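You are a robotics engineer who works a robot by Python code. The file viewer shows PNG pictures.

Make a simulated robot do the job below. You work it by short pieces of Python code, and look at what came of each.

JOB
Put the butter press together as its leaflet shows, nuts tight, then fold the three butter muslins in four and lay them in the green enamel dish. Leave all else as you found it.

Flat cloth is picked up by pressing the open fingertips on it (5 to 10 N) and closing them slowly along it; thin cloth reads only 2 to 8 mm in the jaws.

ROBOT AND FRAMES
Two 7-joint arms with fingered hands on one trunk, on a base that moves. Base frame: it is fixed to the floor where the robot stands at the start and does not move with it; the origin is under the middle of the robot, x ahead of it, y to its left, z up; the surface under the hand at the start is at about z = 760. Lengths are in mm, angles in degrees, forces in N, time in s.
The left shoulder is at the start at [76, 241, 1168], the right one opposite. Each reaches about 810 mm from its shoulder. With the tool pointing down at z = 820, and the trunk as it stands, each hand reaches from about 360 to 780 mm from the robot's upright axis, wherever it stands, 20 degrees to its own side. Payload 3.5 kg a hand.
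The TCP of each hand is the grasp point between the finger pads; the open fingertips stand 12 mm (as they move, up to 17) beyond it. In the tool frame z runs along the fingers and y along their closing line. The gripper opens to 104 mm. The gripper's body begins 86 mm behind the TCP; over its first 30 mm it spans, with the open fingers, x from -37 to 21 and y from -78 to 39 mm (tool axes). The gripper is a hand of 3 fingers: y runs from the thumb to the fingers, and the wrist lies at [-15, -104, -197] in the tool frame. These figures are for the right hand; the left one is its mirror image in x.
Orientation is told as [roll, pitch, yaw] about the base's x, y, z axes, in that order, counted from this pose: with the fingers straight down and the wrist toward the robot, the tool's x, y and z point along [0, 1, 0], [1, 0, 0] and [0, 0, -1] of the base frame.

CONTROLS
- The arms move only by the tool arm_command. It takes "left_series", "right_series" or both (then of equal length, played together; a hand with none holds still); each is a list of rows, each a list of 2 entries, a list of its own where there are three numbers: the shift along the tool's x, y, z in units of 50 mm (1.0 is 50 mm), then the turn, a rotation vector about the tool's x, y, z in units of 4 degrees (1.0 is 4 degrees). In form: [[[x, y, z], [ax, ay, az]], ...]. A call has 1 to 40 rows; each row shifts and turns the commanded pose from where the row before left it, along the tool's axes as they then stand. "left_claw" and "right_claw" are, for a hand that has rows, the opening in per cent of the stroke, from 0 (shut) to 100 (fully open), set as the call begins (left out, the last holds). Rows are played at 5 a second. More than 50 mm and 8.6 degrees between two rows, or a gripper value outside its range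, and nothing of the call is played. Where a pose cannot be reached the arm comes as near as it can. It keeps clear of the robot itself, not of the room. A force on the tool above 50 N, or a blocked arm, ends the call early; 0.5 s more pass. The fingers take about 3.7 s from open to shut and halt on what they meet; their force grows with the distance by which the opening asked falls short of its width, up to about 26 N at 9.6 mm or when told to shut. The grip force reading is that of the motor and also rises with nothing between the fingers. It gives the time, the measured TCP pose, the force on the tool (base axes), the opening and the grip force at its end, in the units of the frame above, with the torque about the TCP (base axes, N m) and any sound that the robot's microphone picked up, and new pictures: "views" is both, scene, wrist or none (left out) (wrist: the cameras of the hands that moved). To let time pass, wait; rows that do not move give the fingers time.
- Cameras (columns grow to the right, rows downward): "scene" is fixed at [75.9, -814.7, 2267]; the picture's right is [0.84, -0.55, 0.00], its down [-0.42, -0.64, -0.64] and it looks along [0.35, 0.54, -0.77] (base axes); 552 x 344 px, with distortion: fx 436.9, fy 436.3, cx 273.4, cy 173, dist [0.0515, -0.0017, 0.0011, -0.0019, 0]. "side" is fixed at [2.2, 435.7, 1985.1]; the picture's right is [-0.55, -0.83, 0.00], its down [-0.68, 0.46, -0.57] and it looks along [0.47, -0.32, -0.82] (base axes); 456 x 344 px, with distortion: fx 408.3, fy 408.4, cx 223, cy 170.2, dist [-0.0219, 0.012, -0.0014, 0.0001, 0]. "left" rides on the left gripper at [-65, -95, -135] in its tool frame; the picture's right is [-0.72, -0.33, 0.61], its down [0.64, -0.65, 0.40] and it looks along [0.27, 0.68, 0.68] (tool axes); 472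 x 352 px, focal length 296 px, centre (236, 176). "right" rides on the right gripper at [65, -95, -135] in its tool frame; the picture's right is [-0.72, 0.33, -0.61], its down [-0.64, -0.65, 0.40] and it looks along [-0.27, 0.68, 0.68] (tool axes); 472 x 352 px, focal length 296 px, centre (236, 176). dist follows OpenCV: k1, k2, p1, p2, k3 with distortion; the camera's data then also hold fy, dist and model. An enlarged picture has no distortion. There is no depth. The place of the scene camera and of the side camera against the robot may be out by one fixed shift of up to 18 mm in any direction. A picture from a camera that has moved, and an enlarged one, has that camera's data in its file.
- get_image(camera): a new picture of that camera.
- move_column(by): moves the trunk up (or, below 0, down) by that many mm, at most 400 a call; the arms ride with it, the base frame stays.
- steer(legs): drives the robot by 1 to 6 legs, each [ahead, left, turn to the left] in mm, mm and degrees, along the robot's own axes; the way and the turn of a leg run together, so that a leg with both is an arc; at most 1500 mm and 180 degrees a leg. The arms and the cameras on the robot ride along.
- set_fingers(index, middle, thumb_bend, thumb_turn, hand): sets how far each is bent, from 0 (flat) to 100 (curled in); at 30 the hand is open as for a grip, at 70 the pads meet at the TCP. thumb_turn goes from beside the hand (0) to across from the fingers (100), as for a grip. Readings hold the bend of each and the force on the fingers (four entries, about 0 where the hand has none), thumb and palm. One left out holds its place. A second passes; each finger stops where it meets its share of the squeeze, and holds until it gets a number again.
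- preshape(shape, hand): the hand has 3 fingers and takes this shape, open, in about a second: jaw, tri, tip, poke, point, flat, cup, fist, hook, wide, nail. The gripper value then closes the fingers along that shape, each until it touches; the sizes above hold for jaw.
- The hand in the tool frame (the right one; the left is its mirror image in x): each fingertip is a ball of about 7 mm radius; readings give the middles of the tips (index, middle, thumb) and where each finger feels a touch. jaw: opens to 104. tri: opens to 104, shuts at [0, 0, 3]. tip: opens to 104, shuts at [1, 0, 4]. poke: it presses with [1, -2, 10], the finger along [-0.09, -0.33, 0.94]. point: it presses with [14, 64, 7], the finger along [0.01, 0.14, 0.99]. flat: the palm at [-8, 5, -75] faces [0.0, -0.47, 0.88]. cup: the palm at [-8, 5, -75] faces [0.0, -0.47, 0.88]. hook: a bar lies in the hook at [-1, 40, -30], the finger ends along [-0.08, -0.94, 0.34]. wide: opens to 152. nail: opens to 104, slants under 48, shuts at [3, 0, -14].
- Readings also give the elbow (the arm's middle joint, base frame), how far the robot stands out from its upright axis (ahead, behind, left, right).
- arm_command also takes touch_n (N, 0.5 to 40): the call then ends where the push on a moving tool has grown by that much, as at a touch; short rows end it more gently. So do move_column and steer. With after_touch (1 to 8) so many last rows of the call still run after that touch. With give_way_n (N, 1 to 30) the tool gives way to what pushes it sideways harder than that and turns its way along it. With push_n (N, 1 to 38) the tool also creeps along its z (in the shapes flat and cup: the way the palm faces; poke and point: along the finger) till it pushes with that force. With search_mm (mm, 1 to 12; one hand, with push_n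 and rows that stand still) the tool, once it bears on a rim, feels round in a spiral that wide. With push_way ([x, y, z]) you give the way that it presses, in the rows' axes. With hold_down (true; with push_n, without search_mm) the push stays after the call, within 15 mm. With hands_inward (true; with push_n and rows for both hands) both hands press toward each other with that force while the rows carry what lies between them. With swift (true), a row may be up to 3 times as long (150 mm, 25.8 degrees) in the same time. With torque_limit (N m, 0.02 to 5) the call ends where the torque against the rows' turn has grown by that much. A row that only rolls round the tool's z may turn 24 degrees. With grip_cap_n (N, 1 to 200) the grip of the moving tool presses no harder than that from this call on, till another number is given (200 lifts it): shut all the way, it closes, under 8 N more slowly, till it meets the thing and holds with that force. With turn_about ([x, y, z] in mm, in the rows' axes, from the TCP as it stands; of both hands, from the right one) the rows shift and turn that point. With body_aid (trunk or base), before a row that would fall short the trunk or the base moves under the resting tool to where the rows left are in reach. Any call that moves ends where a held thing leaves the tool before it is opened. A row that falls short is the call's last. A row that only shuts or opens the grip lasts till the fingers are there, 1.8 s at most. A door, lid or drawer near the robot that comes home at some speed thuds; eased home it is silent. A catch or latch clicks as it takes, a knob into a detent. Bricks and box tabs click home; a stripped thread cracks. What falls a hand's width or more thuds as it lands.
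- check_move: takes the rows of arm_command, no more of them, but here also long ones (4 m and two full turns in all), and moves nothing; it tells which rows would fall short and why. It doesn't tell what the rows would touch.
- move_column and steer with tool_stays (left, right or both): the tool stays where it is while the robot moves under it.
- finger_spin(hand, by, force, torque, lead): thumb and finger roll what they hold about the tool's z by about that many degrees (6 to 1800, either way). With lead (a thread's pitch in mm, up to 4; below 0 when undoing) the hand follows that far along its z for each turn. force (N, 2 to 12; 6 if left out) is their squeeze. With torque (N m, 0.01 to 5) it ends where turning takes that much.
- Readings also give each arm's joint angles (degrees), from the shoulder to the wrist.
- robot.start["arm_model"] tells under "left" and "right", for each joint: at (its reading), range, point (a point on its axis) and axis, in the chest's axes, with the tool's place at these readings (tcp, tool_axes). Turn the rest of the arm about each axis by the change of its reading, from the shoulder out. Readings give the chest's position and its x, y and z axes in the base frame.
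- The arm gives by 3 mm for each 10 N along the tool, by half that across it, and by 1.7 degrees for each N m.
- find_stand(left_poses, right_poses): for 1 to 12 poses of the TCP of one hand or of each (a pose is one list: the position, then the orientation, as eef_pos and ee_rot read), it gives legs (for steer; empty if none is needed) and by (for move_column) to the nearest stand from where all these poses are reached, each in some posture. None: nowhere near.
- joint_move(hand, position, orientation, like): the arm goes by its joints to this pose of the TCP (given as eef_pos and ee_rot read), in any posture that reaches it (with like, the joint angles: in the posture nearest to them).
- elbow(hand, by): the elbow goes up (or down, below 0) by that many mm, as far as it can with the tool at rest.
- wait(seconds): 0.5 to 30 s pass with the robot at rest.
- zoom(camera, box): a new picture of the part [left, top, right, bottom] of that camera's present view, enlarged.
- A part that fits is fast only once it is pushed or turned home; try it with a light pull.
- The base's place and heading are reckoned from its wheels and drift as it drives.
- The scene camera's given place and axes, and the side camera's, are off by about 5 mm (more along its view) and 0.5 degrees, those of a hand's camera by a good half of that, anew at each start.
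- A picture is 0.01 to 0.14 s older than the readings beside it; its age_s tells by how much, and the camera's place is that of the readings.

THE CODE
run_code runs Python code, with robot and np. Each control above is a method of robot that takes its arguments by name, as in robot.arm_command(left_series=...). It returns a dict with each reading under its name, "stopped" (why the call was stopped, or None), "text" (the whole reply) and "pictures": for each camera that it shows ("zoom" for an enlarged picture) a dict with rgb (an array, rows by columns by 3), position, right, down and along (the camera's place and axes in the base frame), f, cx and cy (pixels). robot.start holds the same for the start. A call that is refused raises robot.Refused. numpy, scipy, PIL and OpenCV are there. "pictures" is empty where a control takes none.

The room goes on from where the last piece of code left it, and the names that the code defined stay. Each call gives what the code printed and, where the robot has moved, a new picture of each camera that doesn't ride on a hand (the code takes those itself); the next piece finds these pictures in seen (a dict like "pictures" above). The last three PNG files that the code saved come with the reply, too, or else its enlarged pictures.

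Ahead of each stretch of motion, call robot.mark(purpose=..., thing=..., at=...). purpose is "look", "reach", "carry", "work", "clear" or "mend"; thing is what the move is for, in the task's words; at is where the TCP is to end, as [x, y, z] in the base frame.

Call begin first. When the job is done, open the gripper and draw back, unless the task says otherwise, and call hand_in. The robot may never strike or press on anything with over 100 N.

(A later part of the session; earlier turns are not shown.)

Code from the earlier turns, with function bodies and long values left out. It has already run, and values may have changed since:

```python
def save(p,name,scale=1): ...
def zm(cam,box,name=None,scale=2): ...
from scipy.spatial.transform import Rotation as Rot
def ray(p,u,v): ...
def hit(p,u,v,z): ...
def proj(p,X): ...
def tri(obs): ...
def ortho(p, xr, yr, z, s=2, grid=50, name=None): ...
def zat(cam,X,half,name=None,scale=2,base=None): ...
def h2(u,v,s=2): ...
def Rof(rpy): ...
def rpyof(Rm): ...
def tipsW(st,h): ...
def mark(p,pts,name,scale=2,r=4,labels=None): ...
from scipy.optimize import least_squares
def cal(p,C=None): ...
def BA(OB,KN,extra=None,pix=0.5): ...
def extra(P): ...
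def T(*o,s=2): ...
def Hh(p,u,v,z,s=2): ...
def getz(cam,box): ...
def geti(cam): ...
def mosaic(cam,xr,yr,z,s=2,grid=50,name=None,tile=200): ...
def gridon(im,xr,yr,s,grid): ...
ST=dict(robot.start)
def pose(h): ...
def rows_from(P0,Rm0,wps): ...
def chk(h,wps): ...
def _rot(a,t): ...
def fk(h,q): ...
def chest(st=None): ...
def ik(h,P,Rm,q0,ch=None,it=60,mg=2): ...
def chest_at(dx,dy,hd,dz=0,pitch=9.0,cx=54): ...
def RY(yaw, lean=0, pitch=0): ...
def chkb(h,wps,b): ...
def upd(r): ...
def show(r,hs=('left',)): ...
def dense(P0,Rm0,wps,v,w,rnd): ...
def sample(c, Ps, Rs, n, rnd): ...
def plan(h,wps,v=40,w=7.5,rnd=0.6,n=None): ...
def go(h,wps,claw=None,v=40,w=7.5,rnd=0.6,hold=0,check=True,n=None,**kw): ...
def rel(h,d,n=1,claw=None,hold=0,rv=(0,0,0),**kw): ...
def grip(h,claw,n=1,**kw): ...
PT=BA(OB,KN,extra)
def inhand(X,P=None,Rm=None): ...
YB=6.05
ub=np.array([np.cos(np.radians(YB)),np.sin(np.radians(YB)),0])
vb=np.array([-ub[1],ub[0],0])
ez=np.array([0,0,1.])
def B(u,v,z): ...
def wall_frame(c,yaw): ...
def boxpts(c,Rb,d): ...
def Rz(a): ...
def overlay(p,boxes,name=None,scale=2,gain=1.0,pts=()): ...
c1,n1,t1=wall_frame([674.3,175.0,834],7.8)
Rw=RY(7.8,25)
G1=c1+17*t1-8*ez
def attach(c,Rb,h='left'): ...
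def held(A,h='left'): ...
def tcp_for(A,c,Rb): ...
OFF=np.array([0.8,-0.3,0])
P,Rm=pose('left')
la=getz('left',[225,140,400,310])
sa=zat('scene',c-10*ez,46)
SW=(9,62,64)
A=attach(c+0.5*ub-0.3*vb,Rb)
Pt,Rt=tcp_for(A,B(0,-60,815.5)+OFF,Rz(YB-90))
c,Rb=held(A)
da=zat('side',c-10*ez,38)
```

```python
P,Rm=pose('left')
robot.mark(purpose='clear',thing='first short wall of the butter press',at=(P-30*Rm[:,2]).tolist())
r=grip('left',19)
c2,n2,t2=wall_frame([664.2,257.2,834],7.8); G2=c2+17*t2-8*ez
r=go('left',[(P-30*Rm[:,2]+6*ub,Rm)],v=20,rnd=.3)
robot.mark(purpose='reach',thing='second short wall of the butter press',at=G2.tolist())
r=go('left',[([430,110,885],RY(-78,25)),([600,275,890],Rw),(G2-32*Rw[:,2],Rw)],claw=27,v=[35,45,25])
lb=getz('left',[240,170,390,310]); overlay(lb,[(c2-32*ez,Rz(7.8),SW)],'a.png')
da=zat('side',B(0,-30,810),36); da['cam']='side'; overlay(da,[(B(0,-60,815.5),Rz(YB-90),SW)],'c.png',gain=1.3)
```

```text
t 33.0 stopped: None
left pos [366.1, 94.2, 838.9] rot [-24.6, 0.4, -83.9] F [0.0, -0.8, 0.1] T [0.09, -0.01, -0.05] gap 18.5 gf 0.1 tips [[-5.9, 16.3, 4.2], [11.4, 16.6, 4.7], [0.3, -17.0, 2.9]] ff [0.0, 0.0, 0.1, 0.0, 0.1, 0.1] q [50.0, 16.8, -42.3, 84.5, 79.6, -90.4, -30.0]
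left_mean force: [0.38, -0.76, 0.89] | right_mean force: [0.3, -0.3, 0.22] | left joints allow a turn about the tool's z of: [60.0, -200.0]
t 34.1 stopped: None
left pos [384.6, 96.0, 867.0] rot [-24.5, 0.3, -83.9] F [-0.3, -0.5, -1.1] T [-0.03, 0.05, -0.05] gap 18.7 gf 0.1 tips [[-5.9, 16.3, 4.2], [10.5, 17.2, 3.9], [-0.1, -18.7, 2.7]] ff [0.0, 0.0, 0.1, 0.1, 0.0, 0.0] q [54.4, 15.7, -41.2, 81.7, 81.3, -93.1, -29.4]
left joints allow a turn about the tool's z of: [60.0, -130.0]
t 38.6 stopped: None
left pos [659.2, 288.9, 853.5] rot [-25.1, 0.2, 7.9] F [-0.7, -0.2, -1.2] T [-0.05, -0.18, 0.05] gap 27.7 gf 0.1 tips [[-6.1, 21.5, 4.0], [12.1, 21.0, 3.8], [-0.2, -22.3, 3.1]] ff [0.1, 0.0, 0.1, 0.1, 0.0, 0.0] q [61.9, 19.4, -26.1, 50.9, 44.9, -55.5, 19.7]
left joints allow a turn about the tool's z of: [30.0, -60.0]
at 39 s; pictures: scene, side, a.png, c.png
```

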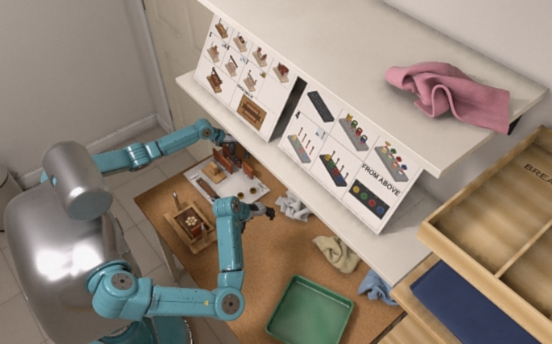

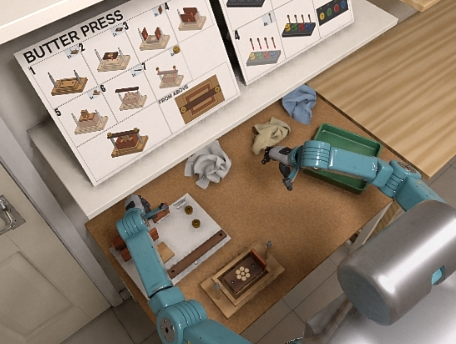

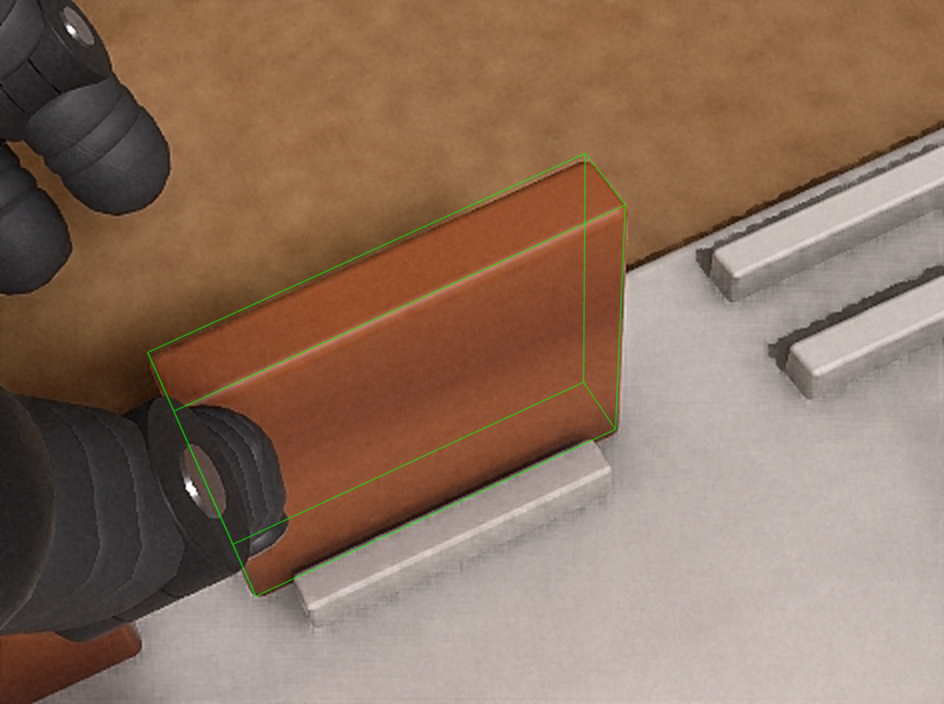

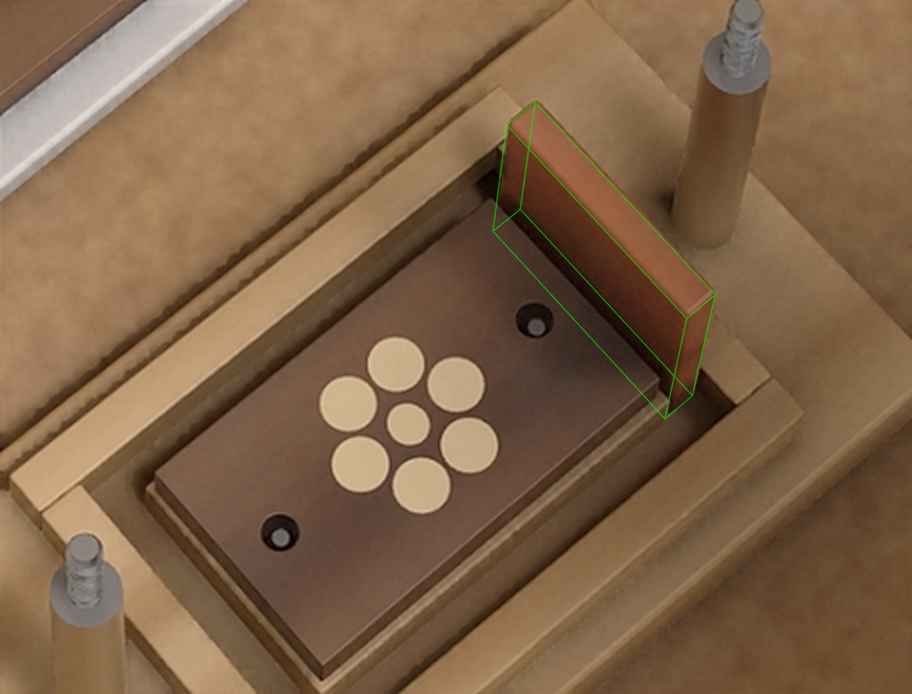

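```python
c2=c2+[-.4,0,0]; G2=c2+17*t2-8*ez
r=go('left',[(G2,Rw)],v=12,rnd=.4)
r=grip('left',0,n=2,grip_cap_n=20)
A=attach(c2-32*ez,Rz(7.8))
Pt,Rt=tcp_for(A,B(0,60,815.5)+OFF,Rz(YB-90))
robot.mark(purpose='carry',thing='second short wall of the butter press',at=Pt.tolist())
P,Rm=pose('left')
r=go('left',[(P+[0,0,18],Rm),(P+[-15,-25,50],Rm),([500,205,888],RY(-62,25)),(Pt+55*ub+38*ez,Rt),(Pt+32*ez,Rt)],v=[15,30,40,35,20])
c,Rb=held(A); print(c)
la=getz('left',[225,140,400,310]); overlay(la,[(c,Rb,SW)],'a.png',gain=1.4)
sa=zat('scene',c-10*ez,46); sa['cam']='scene'; overlay(sa,[(c-OFF,Rb,SW)],'b.png',gain=1.3)
da=zat('side',c-10*ez,38); da['cam']='side'; overlay(da,[(c-OFF,Rb,SW)],'c.png',gain=1.3)
```

```text
t 40.1 stopped: None
left pos [661.5, 274.4, 825.4] rot [-25.1, 0.2, 7.9] F [-0.1, -0.6, -0.8] T [0.05, -0.08, 0.06] gap 27.7 gf 0.0 tips [[-6.1, 21.5, 4.0], [12.1, 21.0, 3.8], [-0.2, -22.3, 3.1]] ff [0.1, 0.0, 0.1, 0.1, 0.1, 0.0] q [61.5, 16.4, -26.6, 45.7, 44.2, -50.9, 18.1]
left joints allow a turn about the tool's z of: [20.0, -50.0]
t 41.6 stopped: None
left pos [661.8, 274.2, 825.6] rot [-25.1, 0.1, 7.9] F [-0.3, -0.1, -0.6] T [0.0, -0.11, 0.04] gap 5.9 gf 20.3 tips [[-6.1, 8.9, 4.4], [11.6, 10.4, 3.2], [-0.4, -9.1, 2.8]] ff [12.2, 5.7, 0.0, 0.0, 17.9, 0.0] q [61.5, 16.4, -26.6, 45.7, 44.2, -50.8, 18.1]
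left_mean force: [-0.28, -0.28, -0.62] | left_touch: [[-6.0, 6.0, 5.0], [10.9, 5.5, 2.5], [-0.9, -5.1, 3.4]] | right_mean force: [0.61, -0.38, 0.08] | left joints allow a turn about the tool's z of: [20.0, -50.0]
t 46.2 stopped: None
left pos [352.6, 212.7, 870.4] rot [-25.0, 0.2, -84.0] F [0.3, -0.9, 0.3] T [0.16, 0.0, -0.1] gap 5.8 gf 20.1 tips [[-4.8, 10.4, 4.0], [9.4, 9.5, 3.1], [-0.4, -9.1, 2.8]] ff [12.1, 5.9, 0.0, 0.0, 17.8, 0.0] q [45.0, 30.9, -30.3, 93.7, 88.1, -100.3, -33.8]
left_touch: [[-5.0, 5.2, 3.9], [9.9, 5.2, 2.7], [0.1, -5.1, 4.1]] | left joints allow a turn about the tool's z of: [130.0, -220.0]
[335.6 211.3 846.8]
at 46 s; pictures: scene, side, a.png, b.png, c.png
```

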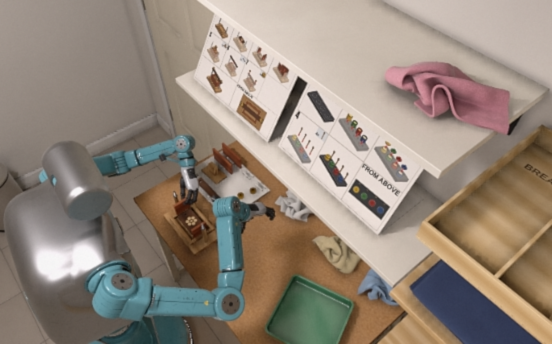

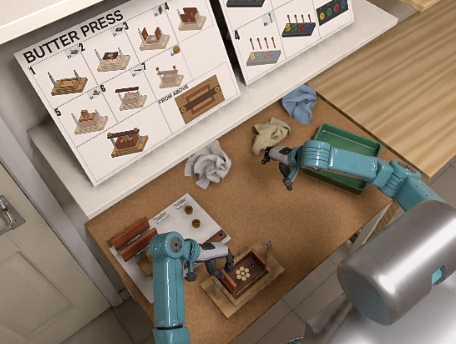

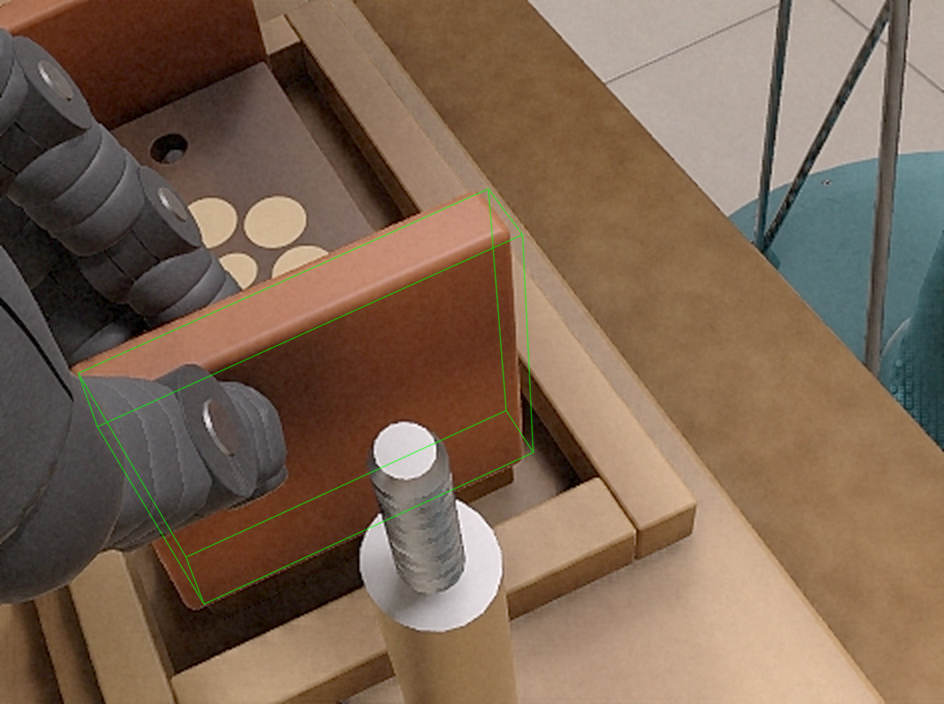

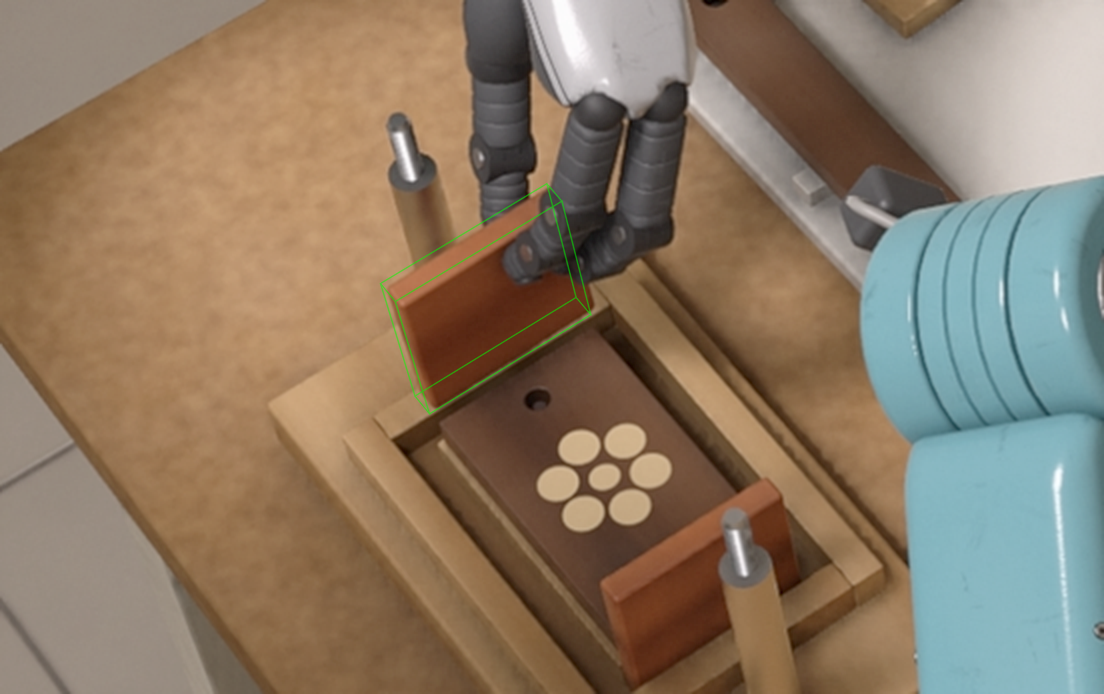

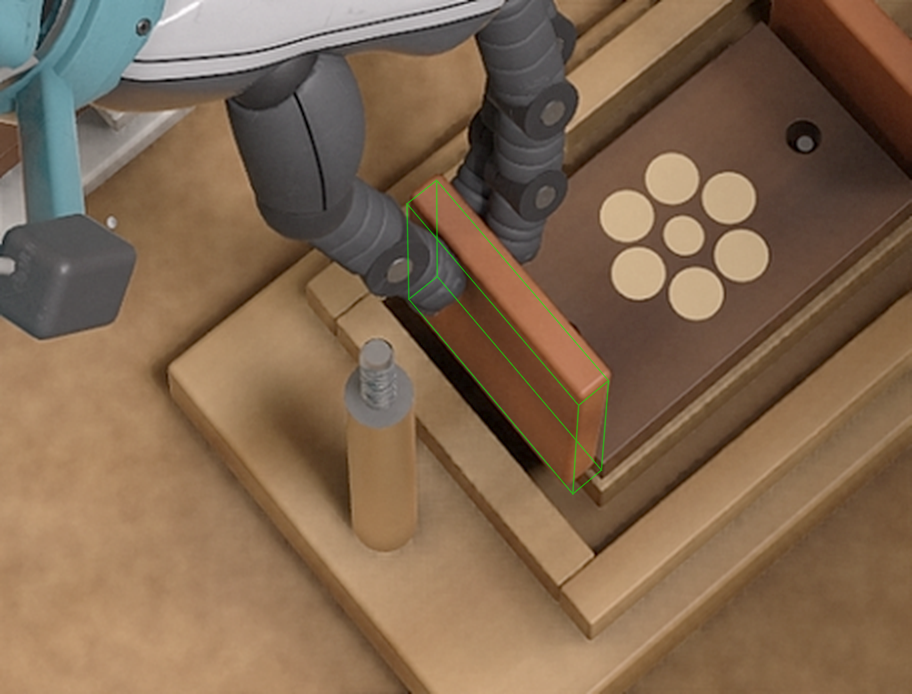

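```python
print('stud top',Hh(la,404,451,904.5),'shoulder',Hh(la,431,564,877.3),'rim',Hh(la,602,477,798),Hh(la,171,678,798), PT['postL'],PT['shL'])
A=attach(c+1.3*ub-0.2*vb,Rb)
Pt,Rt=tcp_for(A,B(0,60,815.5)+OFF,Rz(YB-90))
r=go('left',[(Pt+20*ez,Rt),(Pt-4*ez,Rt)],v=[5,4],rnd=0,touch_n=4)
c,Rb=held(A); print(c,'bottom',c[2]-32)
da=zat('side',c-10*ez,38); da['cam']='side'; overlay(da,[(B(0,60,815.5),Rz(YB-90),SW)],'c.png',gain=1.3)
```

```text
stud top [332.2 248.9 904.5] shoulder [332.1 249.7 877.3] rim [292.1 213.8 798. ] [377.1 222.8 798. ] [331.6 248.9 904.8] [331.3 249.1 876.7]
t 48.7 stopped: stopped in row 9 (left hand): the force on the tool changed by as much as was asked; the commanded pose now lies on the row's line, as far along as the tool got
left pos [352.3, 213.2, 839.9] rot [-25.0, 0.2, -84.0] F [0.8, -0.9, 1.4] T [0.11, 0.07, -0.1] gap 5.2 gf 20.2 tips [[-4.8, 10.4, 4.0], [10.6, 10.4, 3.9], [-0.4, -9.1, 2.8]] ff [12.4, 6.2, 0.0, 0.1, 18.6, 0.0] q [42.8, 30.4, -31.4, 90.7, 86.0, -97.9, -38.1]
left_touch: [[-5.6, 5.1, 4.0], [11.7, 4.6, 3.6], [-0.3, -5.1, 2.7]] | left joints allow a turn about the tool's z of: [120.0, -220.0] | stopped in row 9 (left hand): the force on the tool changed by as much as was asked; the commanded pose now lies on the row's line, as far along as the tool got
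[336.6 211.7 816.3] bottom 784.2708238393142
at 49 s; pictures: scene, side, c.png
```

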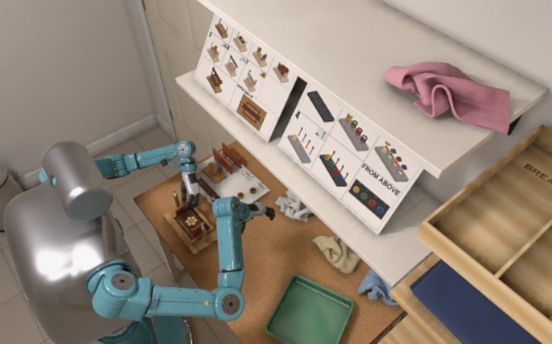

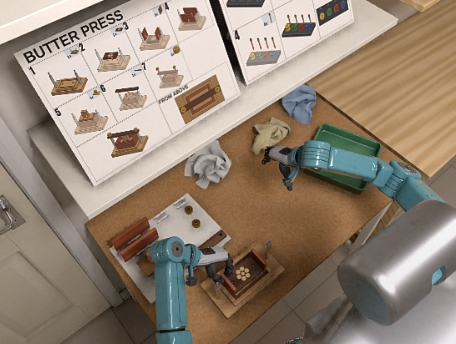

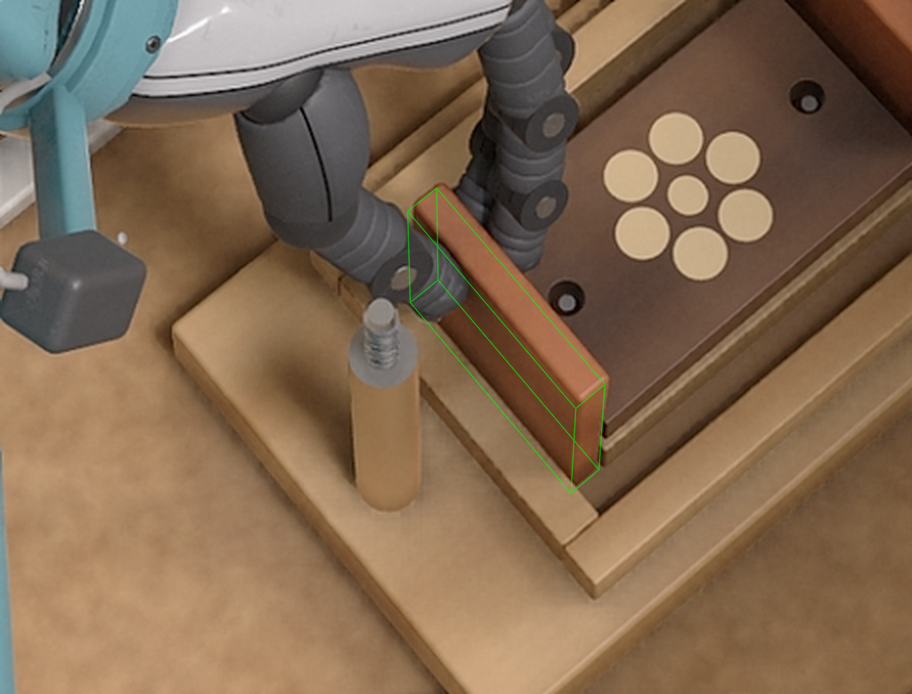

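```python
P,Rm=pose('left')
robot.mark(purpose='clear',thing='second short wall of the butter press',at=(P-30*Rm[:,2]).tolist())
r=grip('left',19)
r=go('left',[(P-30*Rm[:,2]+8*ub,Rm)],v=20,rnd=.3)
LW=(9,130,64)
c3,n3,t3=wall_frame([599.6,363.4,834],7.5); G3=c3+12*t3-7*ez; R3=RY(7.5)
robot.mark(purpose='reach',thing='first long wall of the butter press',at=G3.tolist())
r=go('left',[([440,235,885],RY(-70,22)),([570,360,885],RY(3,2)),(G3+32*ez,R3)],claw=23,v=[35,45,25])
lb=getz('left',[150,130,420,352]); overlay(lb,[(c3-32*ez,Rz(7.5),LW),([649,370.9,802],Rz(7.4),LW)],'a.png')
da=zat('side',B(0,0,820),36); da['cam']='side'; overlay(da,[(B(0,-60,815.5),Rz(YB-90),SW),(B(0,60,815.5),Rz(YB-90),SW)],'c.png',gain=1.3)
sa=zat('scene',B(0,0,820),46); sa['cam']='scene'; overlay(sa,[(B(0,-60,815.5),Rz(YB-90),SW),(B(0,60,815.5),Rz(YB-90),SW)],'b.png',gain=1.3)
```

```text
t 50.1 stopped: None
left pos [352.2, 213.4, 839.5] rot [-25.0, 0.2, -84.0] F [0.5, -1.5, -0.8] T [0.13, 0.1, -0.15] gap 20.5 gf 0.1 tips [[-5.9, 17.8, 4.0], [11.4, 16.7, 3.8], [0.2, -18.1, 3.3]] ff [0.1, 0.0, 0.0, 0.0, 0.1, 0.0] q [42.7, 30.4, -31.4, 90.7, 86.0, -97.9, -38.1]
left_mean force: [0.49, -1.18, 0.24] | right_mean force: [0.45, 0.32, 0.36] | left joints allow a turn about the tool's z of: [120.0, -220.0]
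t 51.3 stopped: None
left pos [372.8, 216.0, 867.4] rot [-25.1, 0.2, -84.0] F [0.2, -1.3, -1.1] T [0.07, 0.1, -0.12] gap 21.1 gf 0.1 tips [[-5.9, 17.8, 4.0], [11.4, 16.7, 3.8], [0.2, -18.1, 3.3]] ff [0.0, 0.0, 0.0, 0.0, 0.0, 0.0] q [48.0, 29.2, -31.1, 87.2, 87.5, -100.9, -37.2]
left joints allow a turn about the tool's z of: [110.0, -230.0]
t 55.0 stopped: None
left pos [597.6, 375.9, 859.0] rot [-0.1, 0.0, 7.6] F [-0.9, -0.2, -0.4] T [0.02, -0.13, 0.0] gap 24.3 gf 0.1 tips [[-5.6, 19.0, 3.4], [11.3, 18.8, 3.8], [0.4, -19.3, 2.5]] ff [0.1, 0.1, 0.0, 0.1, 0.1, 0.0] q [54.0, 30.0, -28.6, 75.8, 27.6, -72.7, 24.6]
left joints allow a turn about the tool's z of: [60.0, -80.0]
at 55 s; pictures: scene, side, a.png, c.png, b.png
```

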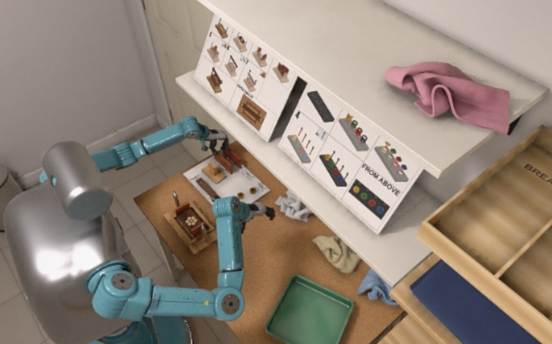

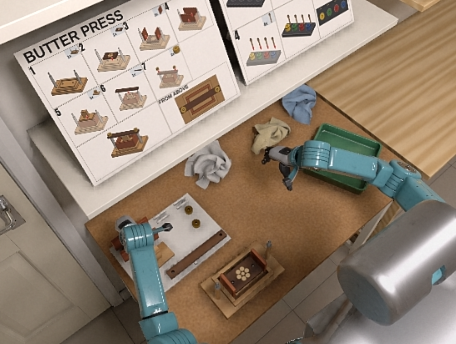

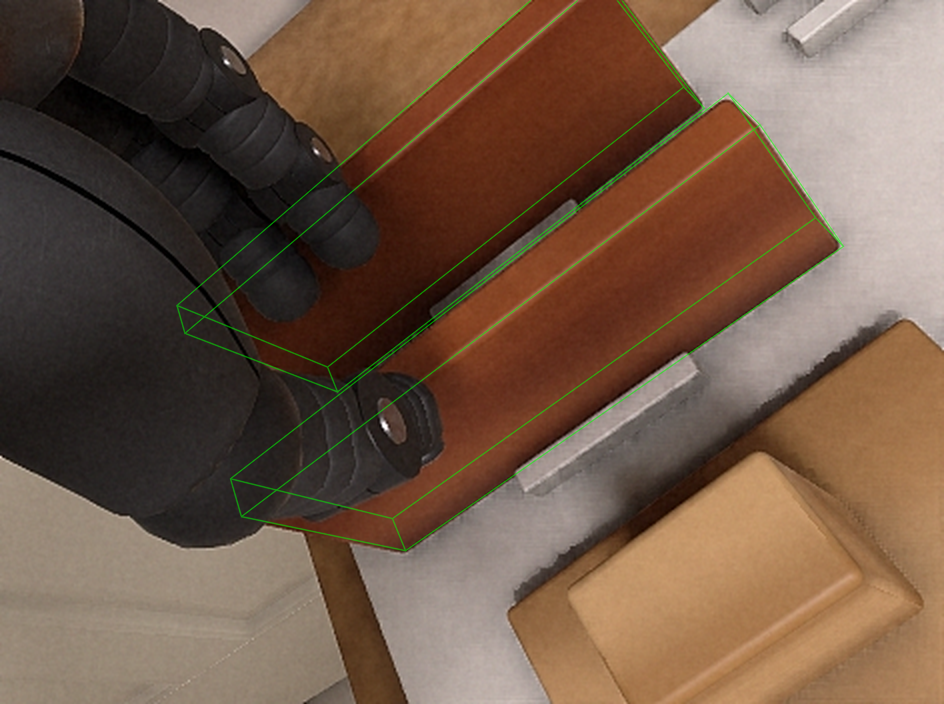

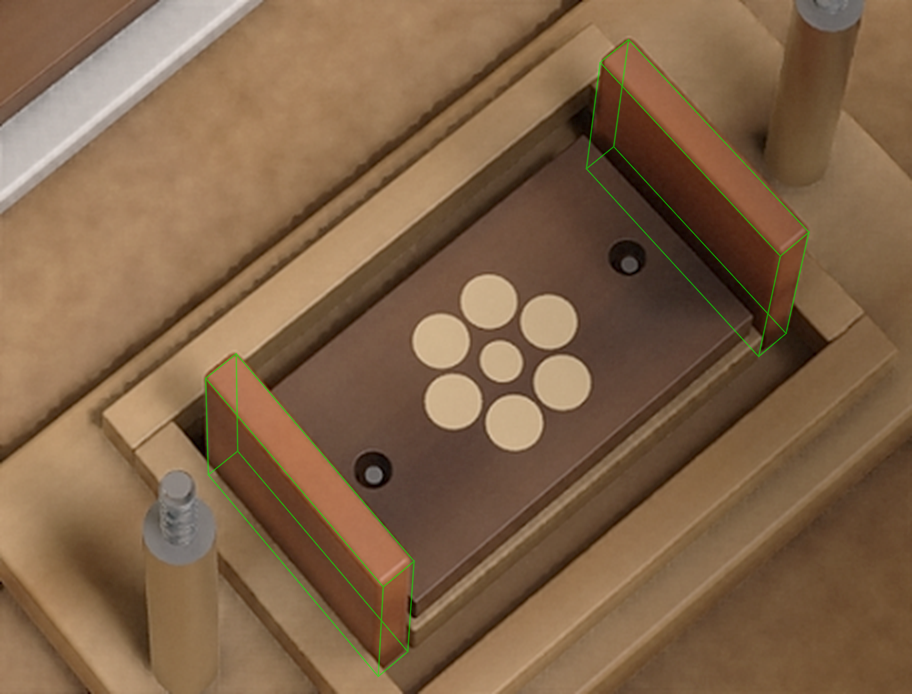

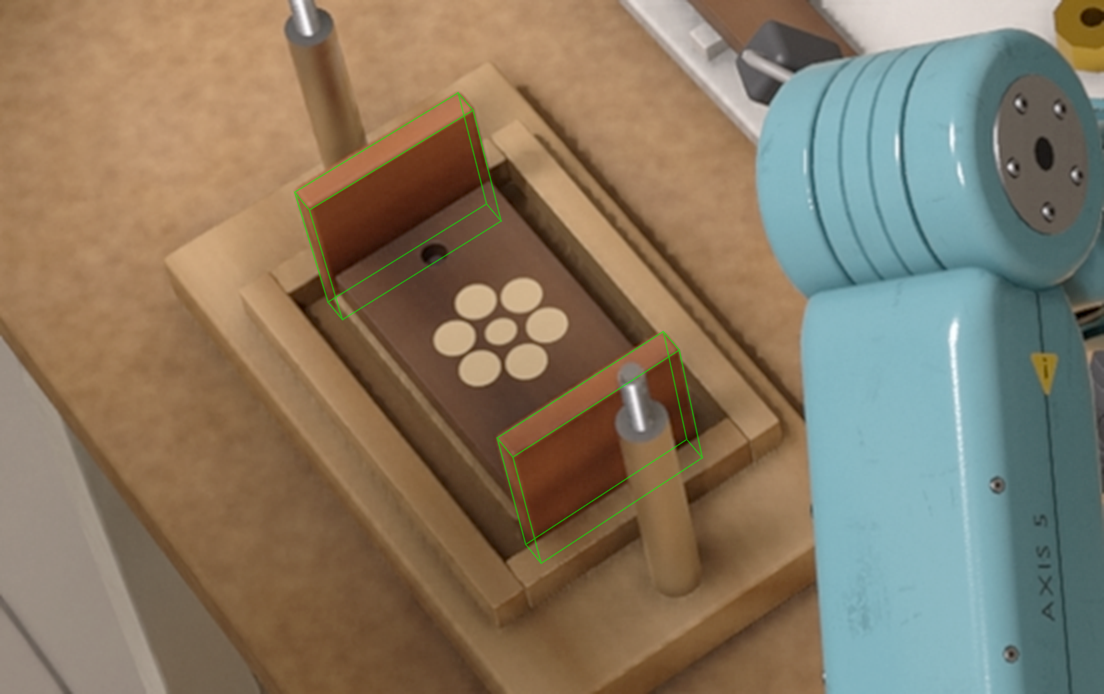

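```python
r=go('left',[(G3,R3)],v=12,rnd=.4)
r=grip('left',0,n=2,grip_cap_n=22)
A=attach(c3-32*ez,Rz(7.5))
Pt,Rt=tcp_for(A,B(-36.8,0,815.5)+OFF,Rz(YB))
robot.mark(purpose='carry',thing='first long wall of the butter press',at=Pt.tolist())
P,Rm=pose('left')
r=go('left',[(P+[0,0,20],Rm),(P+[0,-15,82],Rm),(Pt+150*ub+15*vb+80*ez,Rt),(Pt+70*ub+78*ez,Rt),(Pt-6*ub+76*ez,Rt),(Pt-5*ub+40*ez,Rt),(Pt-3*ub+28*ez,Rt)],v=[15,35,45,40,30,18,12],rnd=.5)
c,Rb=held(A); print(c,ST['left_elbow'])
la=getz('left',[170,100,420,352]); overlay(la,[(c,Rb,LW)],'a.png',gain=1.6)
sa=zat('scene',c-10*ez,46); sa['cam']='scene'; overlay(sa,[(c-OFF,Rb,LW)],'b.png',gain=1.5)
da=zat('side',c-10*ez,38); da['cam']='side'; overlay(da,[(c-OFF,Rb,LW)],'c.png',gain=1.5)
```

```text
t 56.2 stopped: None
left pos [597.2, 375.8, 827.1] rot [-0.1, 0.0, 7.6] F [-0.1, -0.2, 0.0] T [0.08, 0.01, 0.01] gap 24.3 gf 0.1 tips [[-5.6, 19.0, 3.4], [11.3, 18.8, 3.8], [0.4, -19.3, 2.5]] ff [0.0, 0.1, 0.0, 0.0, 0.1, 0.1] q [51.7, 29.0, -29.1, 72.8, 26.3, -68.1, 24.4]
left joints allow a turn about the tool's z of: [60.0, -80.0]
t 58.0 stopped: None
left pos [597.7, 375.6, 827.1] rot [-0.1, -0.1, 7.6] F [0.9, -0.3, 0.2] T [0.08, 0.02, -0.03] gap 4.3 gf 21.7 tips [[-4.2, 8.2, 4.4], [10.9, 7.5, 4.0], [-0.6, -11.4, 1.9]] ff [13.4, 7.3, 0.0, 0.0, 20.2, 0.0] q [51.7, 29.0, -29.1, 72.8, 26.2, -68.0, 24.5]
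left_mean force: [0.43, -0.18, 0.29] | left_touch: [[-4.7, 4.2, 4.2], [10.4, 3.4, 3.9], [-0.4, -6.1, 2.5]] | right_mean force: [0.46, 0.3, 0.38] | left joints allow a turn about the tool's z of: [60.0, -80.0]
CHECK: left hand would fall short: row 14 (row 14: joint 4, 6 at its end (1 is at the shoulder); short by 4.0 mm and 0.0 degrees; another posture of the arm reaches the last pose; with body_aid the robot looks for a place from which the rows are in reach)
[599.6 363.4 802. ] [220.0, 433.0, 987.0]
at 58 s; pictures: scene, side, a.png, b.png, c.png
```

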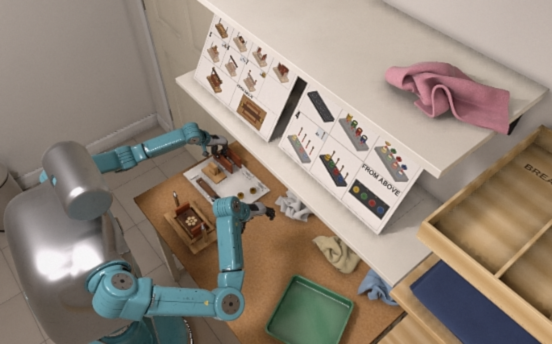

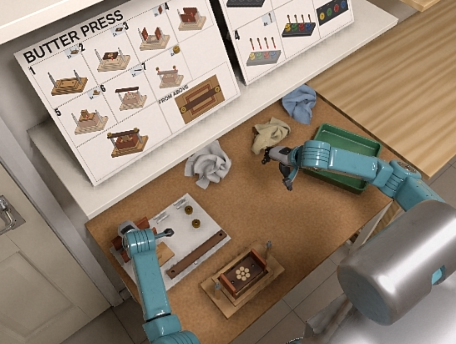

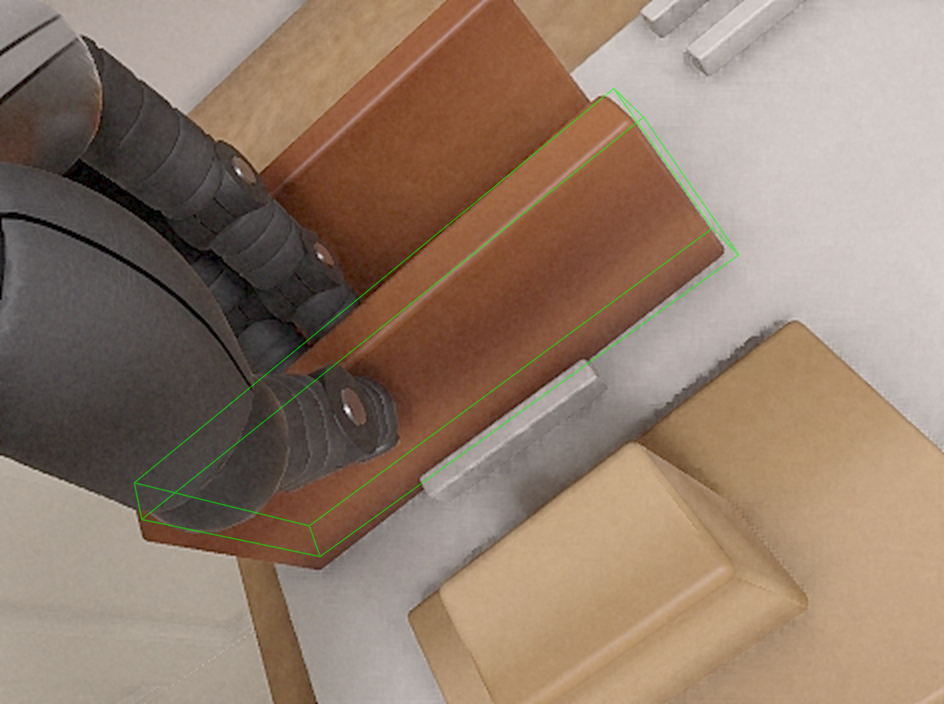

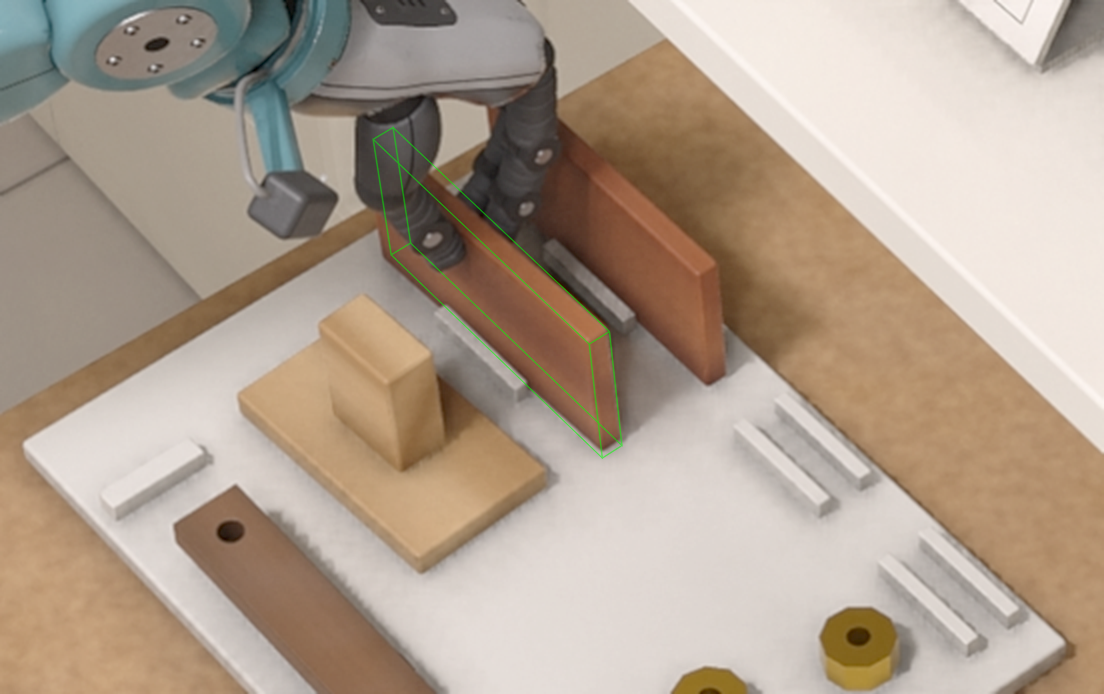

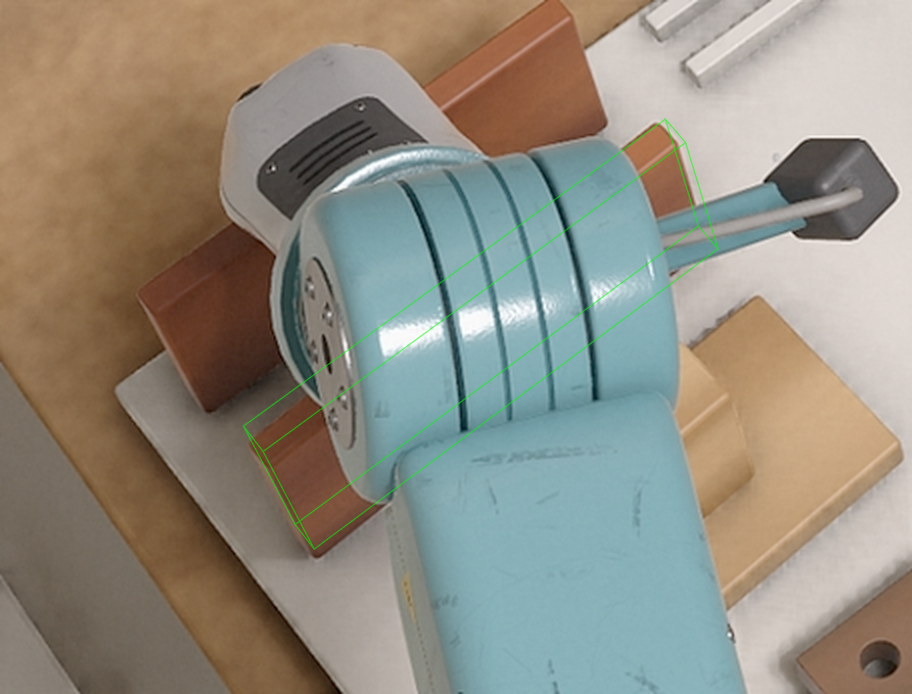

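```python
def fitbox(c,Rb,d,obs,prior=(3,3)):
    # obs: (picture, corner signs, u, v); fixed cameras see the world frame (told - OFF)
    def res(x):
        cc=c+x[:3]; RR=Rot.from_rotvec(np.radians(x[3:])).as_matrix()@Rb; r=[]
        for p,sg,u,v in obs:
            X=cc+RR@(np.array(sg)*(np.array(d)/2-0.3))-(OFF if p['cam'] in('scene','side') else 0)
            q=cal(p); r+=list((proj(q,X)-h2(u,v))*np.linalg.norm(X-q['position'])/q['f']/(0.4 if p['cam'] in('left','right') else 0.8))
        return np.array(r+list(x[:3]/prior[0])+list(x[3:]/prior[1]))
    s=least_squares(res,np.zeros(6)); print('fit',np.round(s.x,2).tolist(),'rms',np.round(np.sqrt(np.mean(s.fun**2)),2))
    return c+s.x[:3],Rot.from_rotvec(np.radians(s.x[3:])).as_matrix()@Rb
c,Rb=fitbox(c,Rb,LW,[(la,(1,-1,1),603,93),(la,(-1,-1,1),636,122),(la,(-1,-1,-1),725,252),(la,(-1,1,-1),321,570),(la,(-1,1,1),141,538),(sa,(-1,-1,1),588,342),(sa,(1,-1,1),609,333),(sa,(-1,-1,-1),606,451),(sa,(-1,1,-1),384,258)])
A=attach(c,Rb)
Pt,Rt=tcp_for(A,B(-36.8,0,815.5)+OFF,Rz(YB)); print(Pt,rpyof(Rt))
def tilt(Rm,axis,a): return Rot.from_rotvec(np.radians(a)*np.array(axis,float)).as_matrix()@Rm
P,Rm=pose('left')
r=go('left',[(P+[0,0,20],Rm),(P+[0,-15,82],Rm),(Pt+150*ub+15*vb+80*ez,Rt),(Pt+70*ub+78*ez,tilt(Rt,vb,4)),(Pt+0*ub+76*ez,tilt(Rt,vb,9)),(Pt-5*ub+42*ez,tilt(Rt,vb,3)),(Pt-4*ub+28*ez,Rt)],v=[15,35,45,40,30,18,12],rnd=.5)
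c,Rb=held(A); print(c,ST['left_elbow'])
la=getz('left',[170,100,420,352]); overlay(la,[(c,Rb,LW)],'a.png',gain=1.6)
sa=zat('scene',c-10*ez,46); sa['cam']='scene'; overlay(sa,[(c-OFF,Rb,LW)],'b.png',gain=1.5)
da=zat('side',c-10*ez,38); da['cam']='side'; overlay(da,[(c-OFF,Rb,LW)],'c.png',gain=1.5)
```

```text
fit [-1.43, 1.12, -0.15, 0.46, -0.87, 2.44] rms 0.79
[306.5 159.7 840.7] [-0.5  0.8  3.7]
t 61.8 stopped: None
left pos [302.6, 158.6, 868.3] rot [-0.3, 0.9, 3.8] F [-0.1, -0.1, -0.5] T [0.03, -0.01, -0.01] gap 4.1 gf 22.5 tips [[-3.6, 8.7, 4.2], [12.1, 6.7, 3.0], [0.8, -11.9, 2.7]] ff [13.4, 7.3, 0.1, 0.0, 20.8, 0.1] q [66.2, 33.5, -86.6, 141.5, 24.4, -109.6, 97.9]
left_touch: [[-4.0, 4.5, 4.3], [12.2, 3.1, 3.0], [1.5, -7.9, 2.6]] | left joints allow a turn about the tool's z of: [280.0, -50.0]
[301.9 147.4 843.1] [244.0, 441.0, 1026.0]
at 62 s; pictures: scene, side, a.png, b.png, c.png
```

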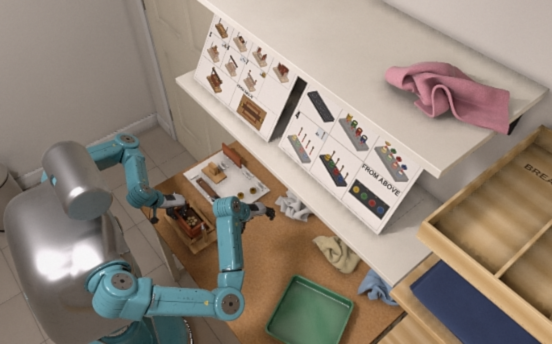

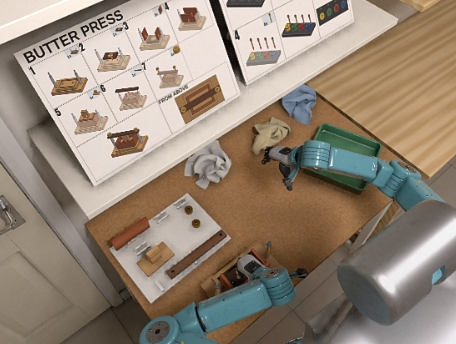

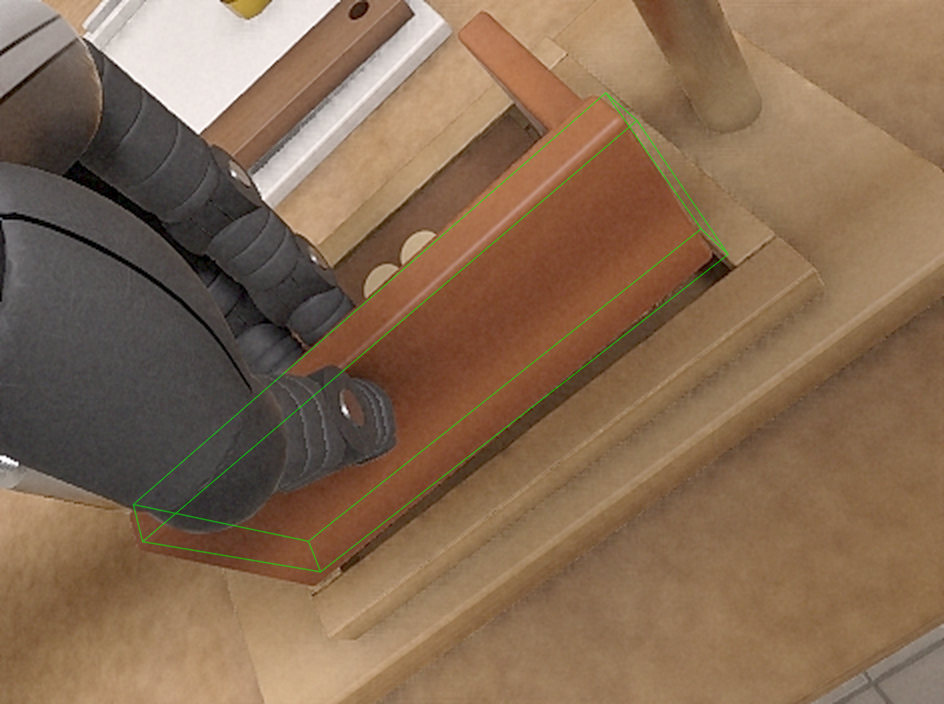

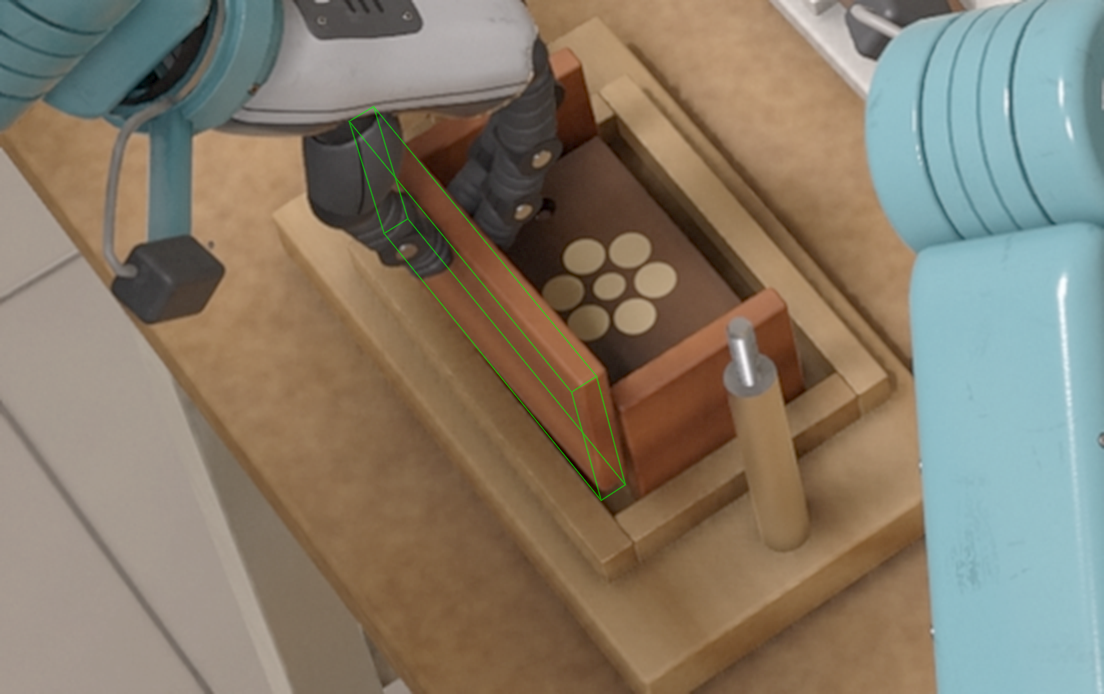

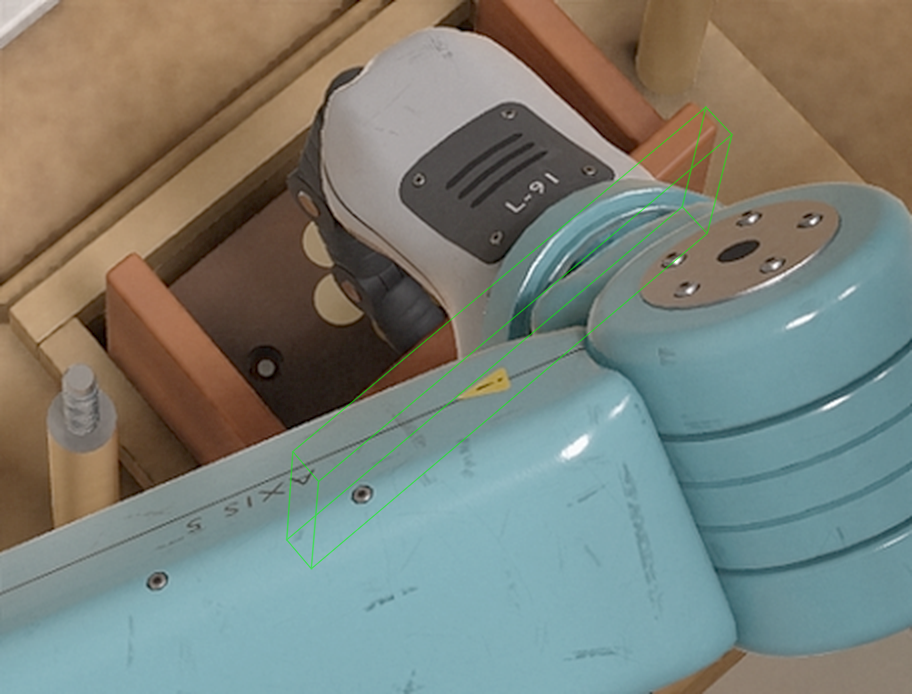

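```python
print('groove corners',Hh(la,733,268,798),Hh(la,340,569,798),'model',B(-42.3,-65.5,798)+OFF,B(-42.3,65.5,798)+OFF)
c,Rb=fitbox(c,Rb,LW,[(la,(1,-1,1),595,96),(la,(-1,-1,1),627,122),(la,(-1,-1,-1),712,254),(la,(-1,1,-1),316,585),(la,(-1,1,1),135,550),(sa,(-1,-1,1),577,378),(sa,(1,-1,1),603,368),(sa,(-1,-1,-1),606,493),(da,(1,-1,1),693,103),(da,(-1,-1,1),716,125)])
l_r=getz('left',[300,110,420,230]); overlay(l_r,[(c,Rb,LW),(B(0,0,791)+OFF,Rz(YB),(84.6,131,14))],'a.png',gain=1.6)
l_l=getz('left',[170,250,290,352]); overlay(l_l,[(c,Rb,LW),(B(0,0,791)+OFF,Rz(YB),(84.6,131,14))],'b.png',gain=1.6)
overlay(sa,[(c-OFF,Rb,LW)],'c.png',gain=1.5)
```

```text
groove corners [306.6  83.  798. ] [293.4 213.6 798. ] model [307.2  82.7 798. ] [293.4 213.  798. ]
fit [-0.35, 1.58, 0.36, 1.17, 0.71, 2.32] rms 1.08
at 62 s; pictures: a.png, b.png, c.png
```

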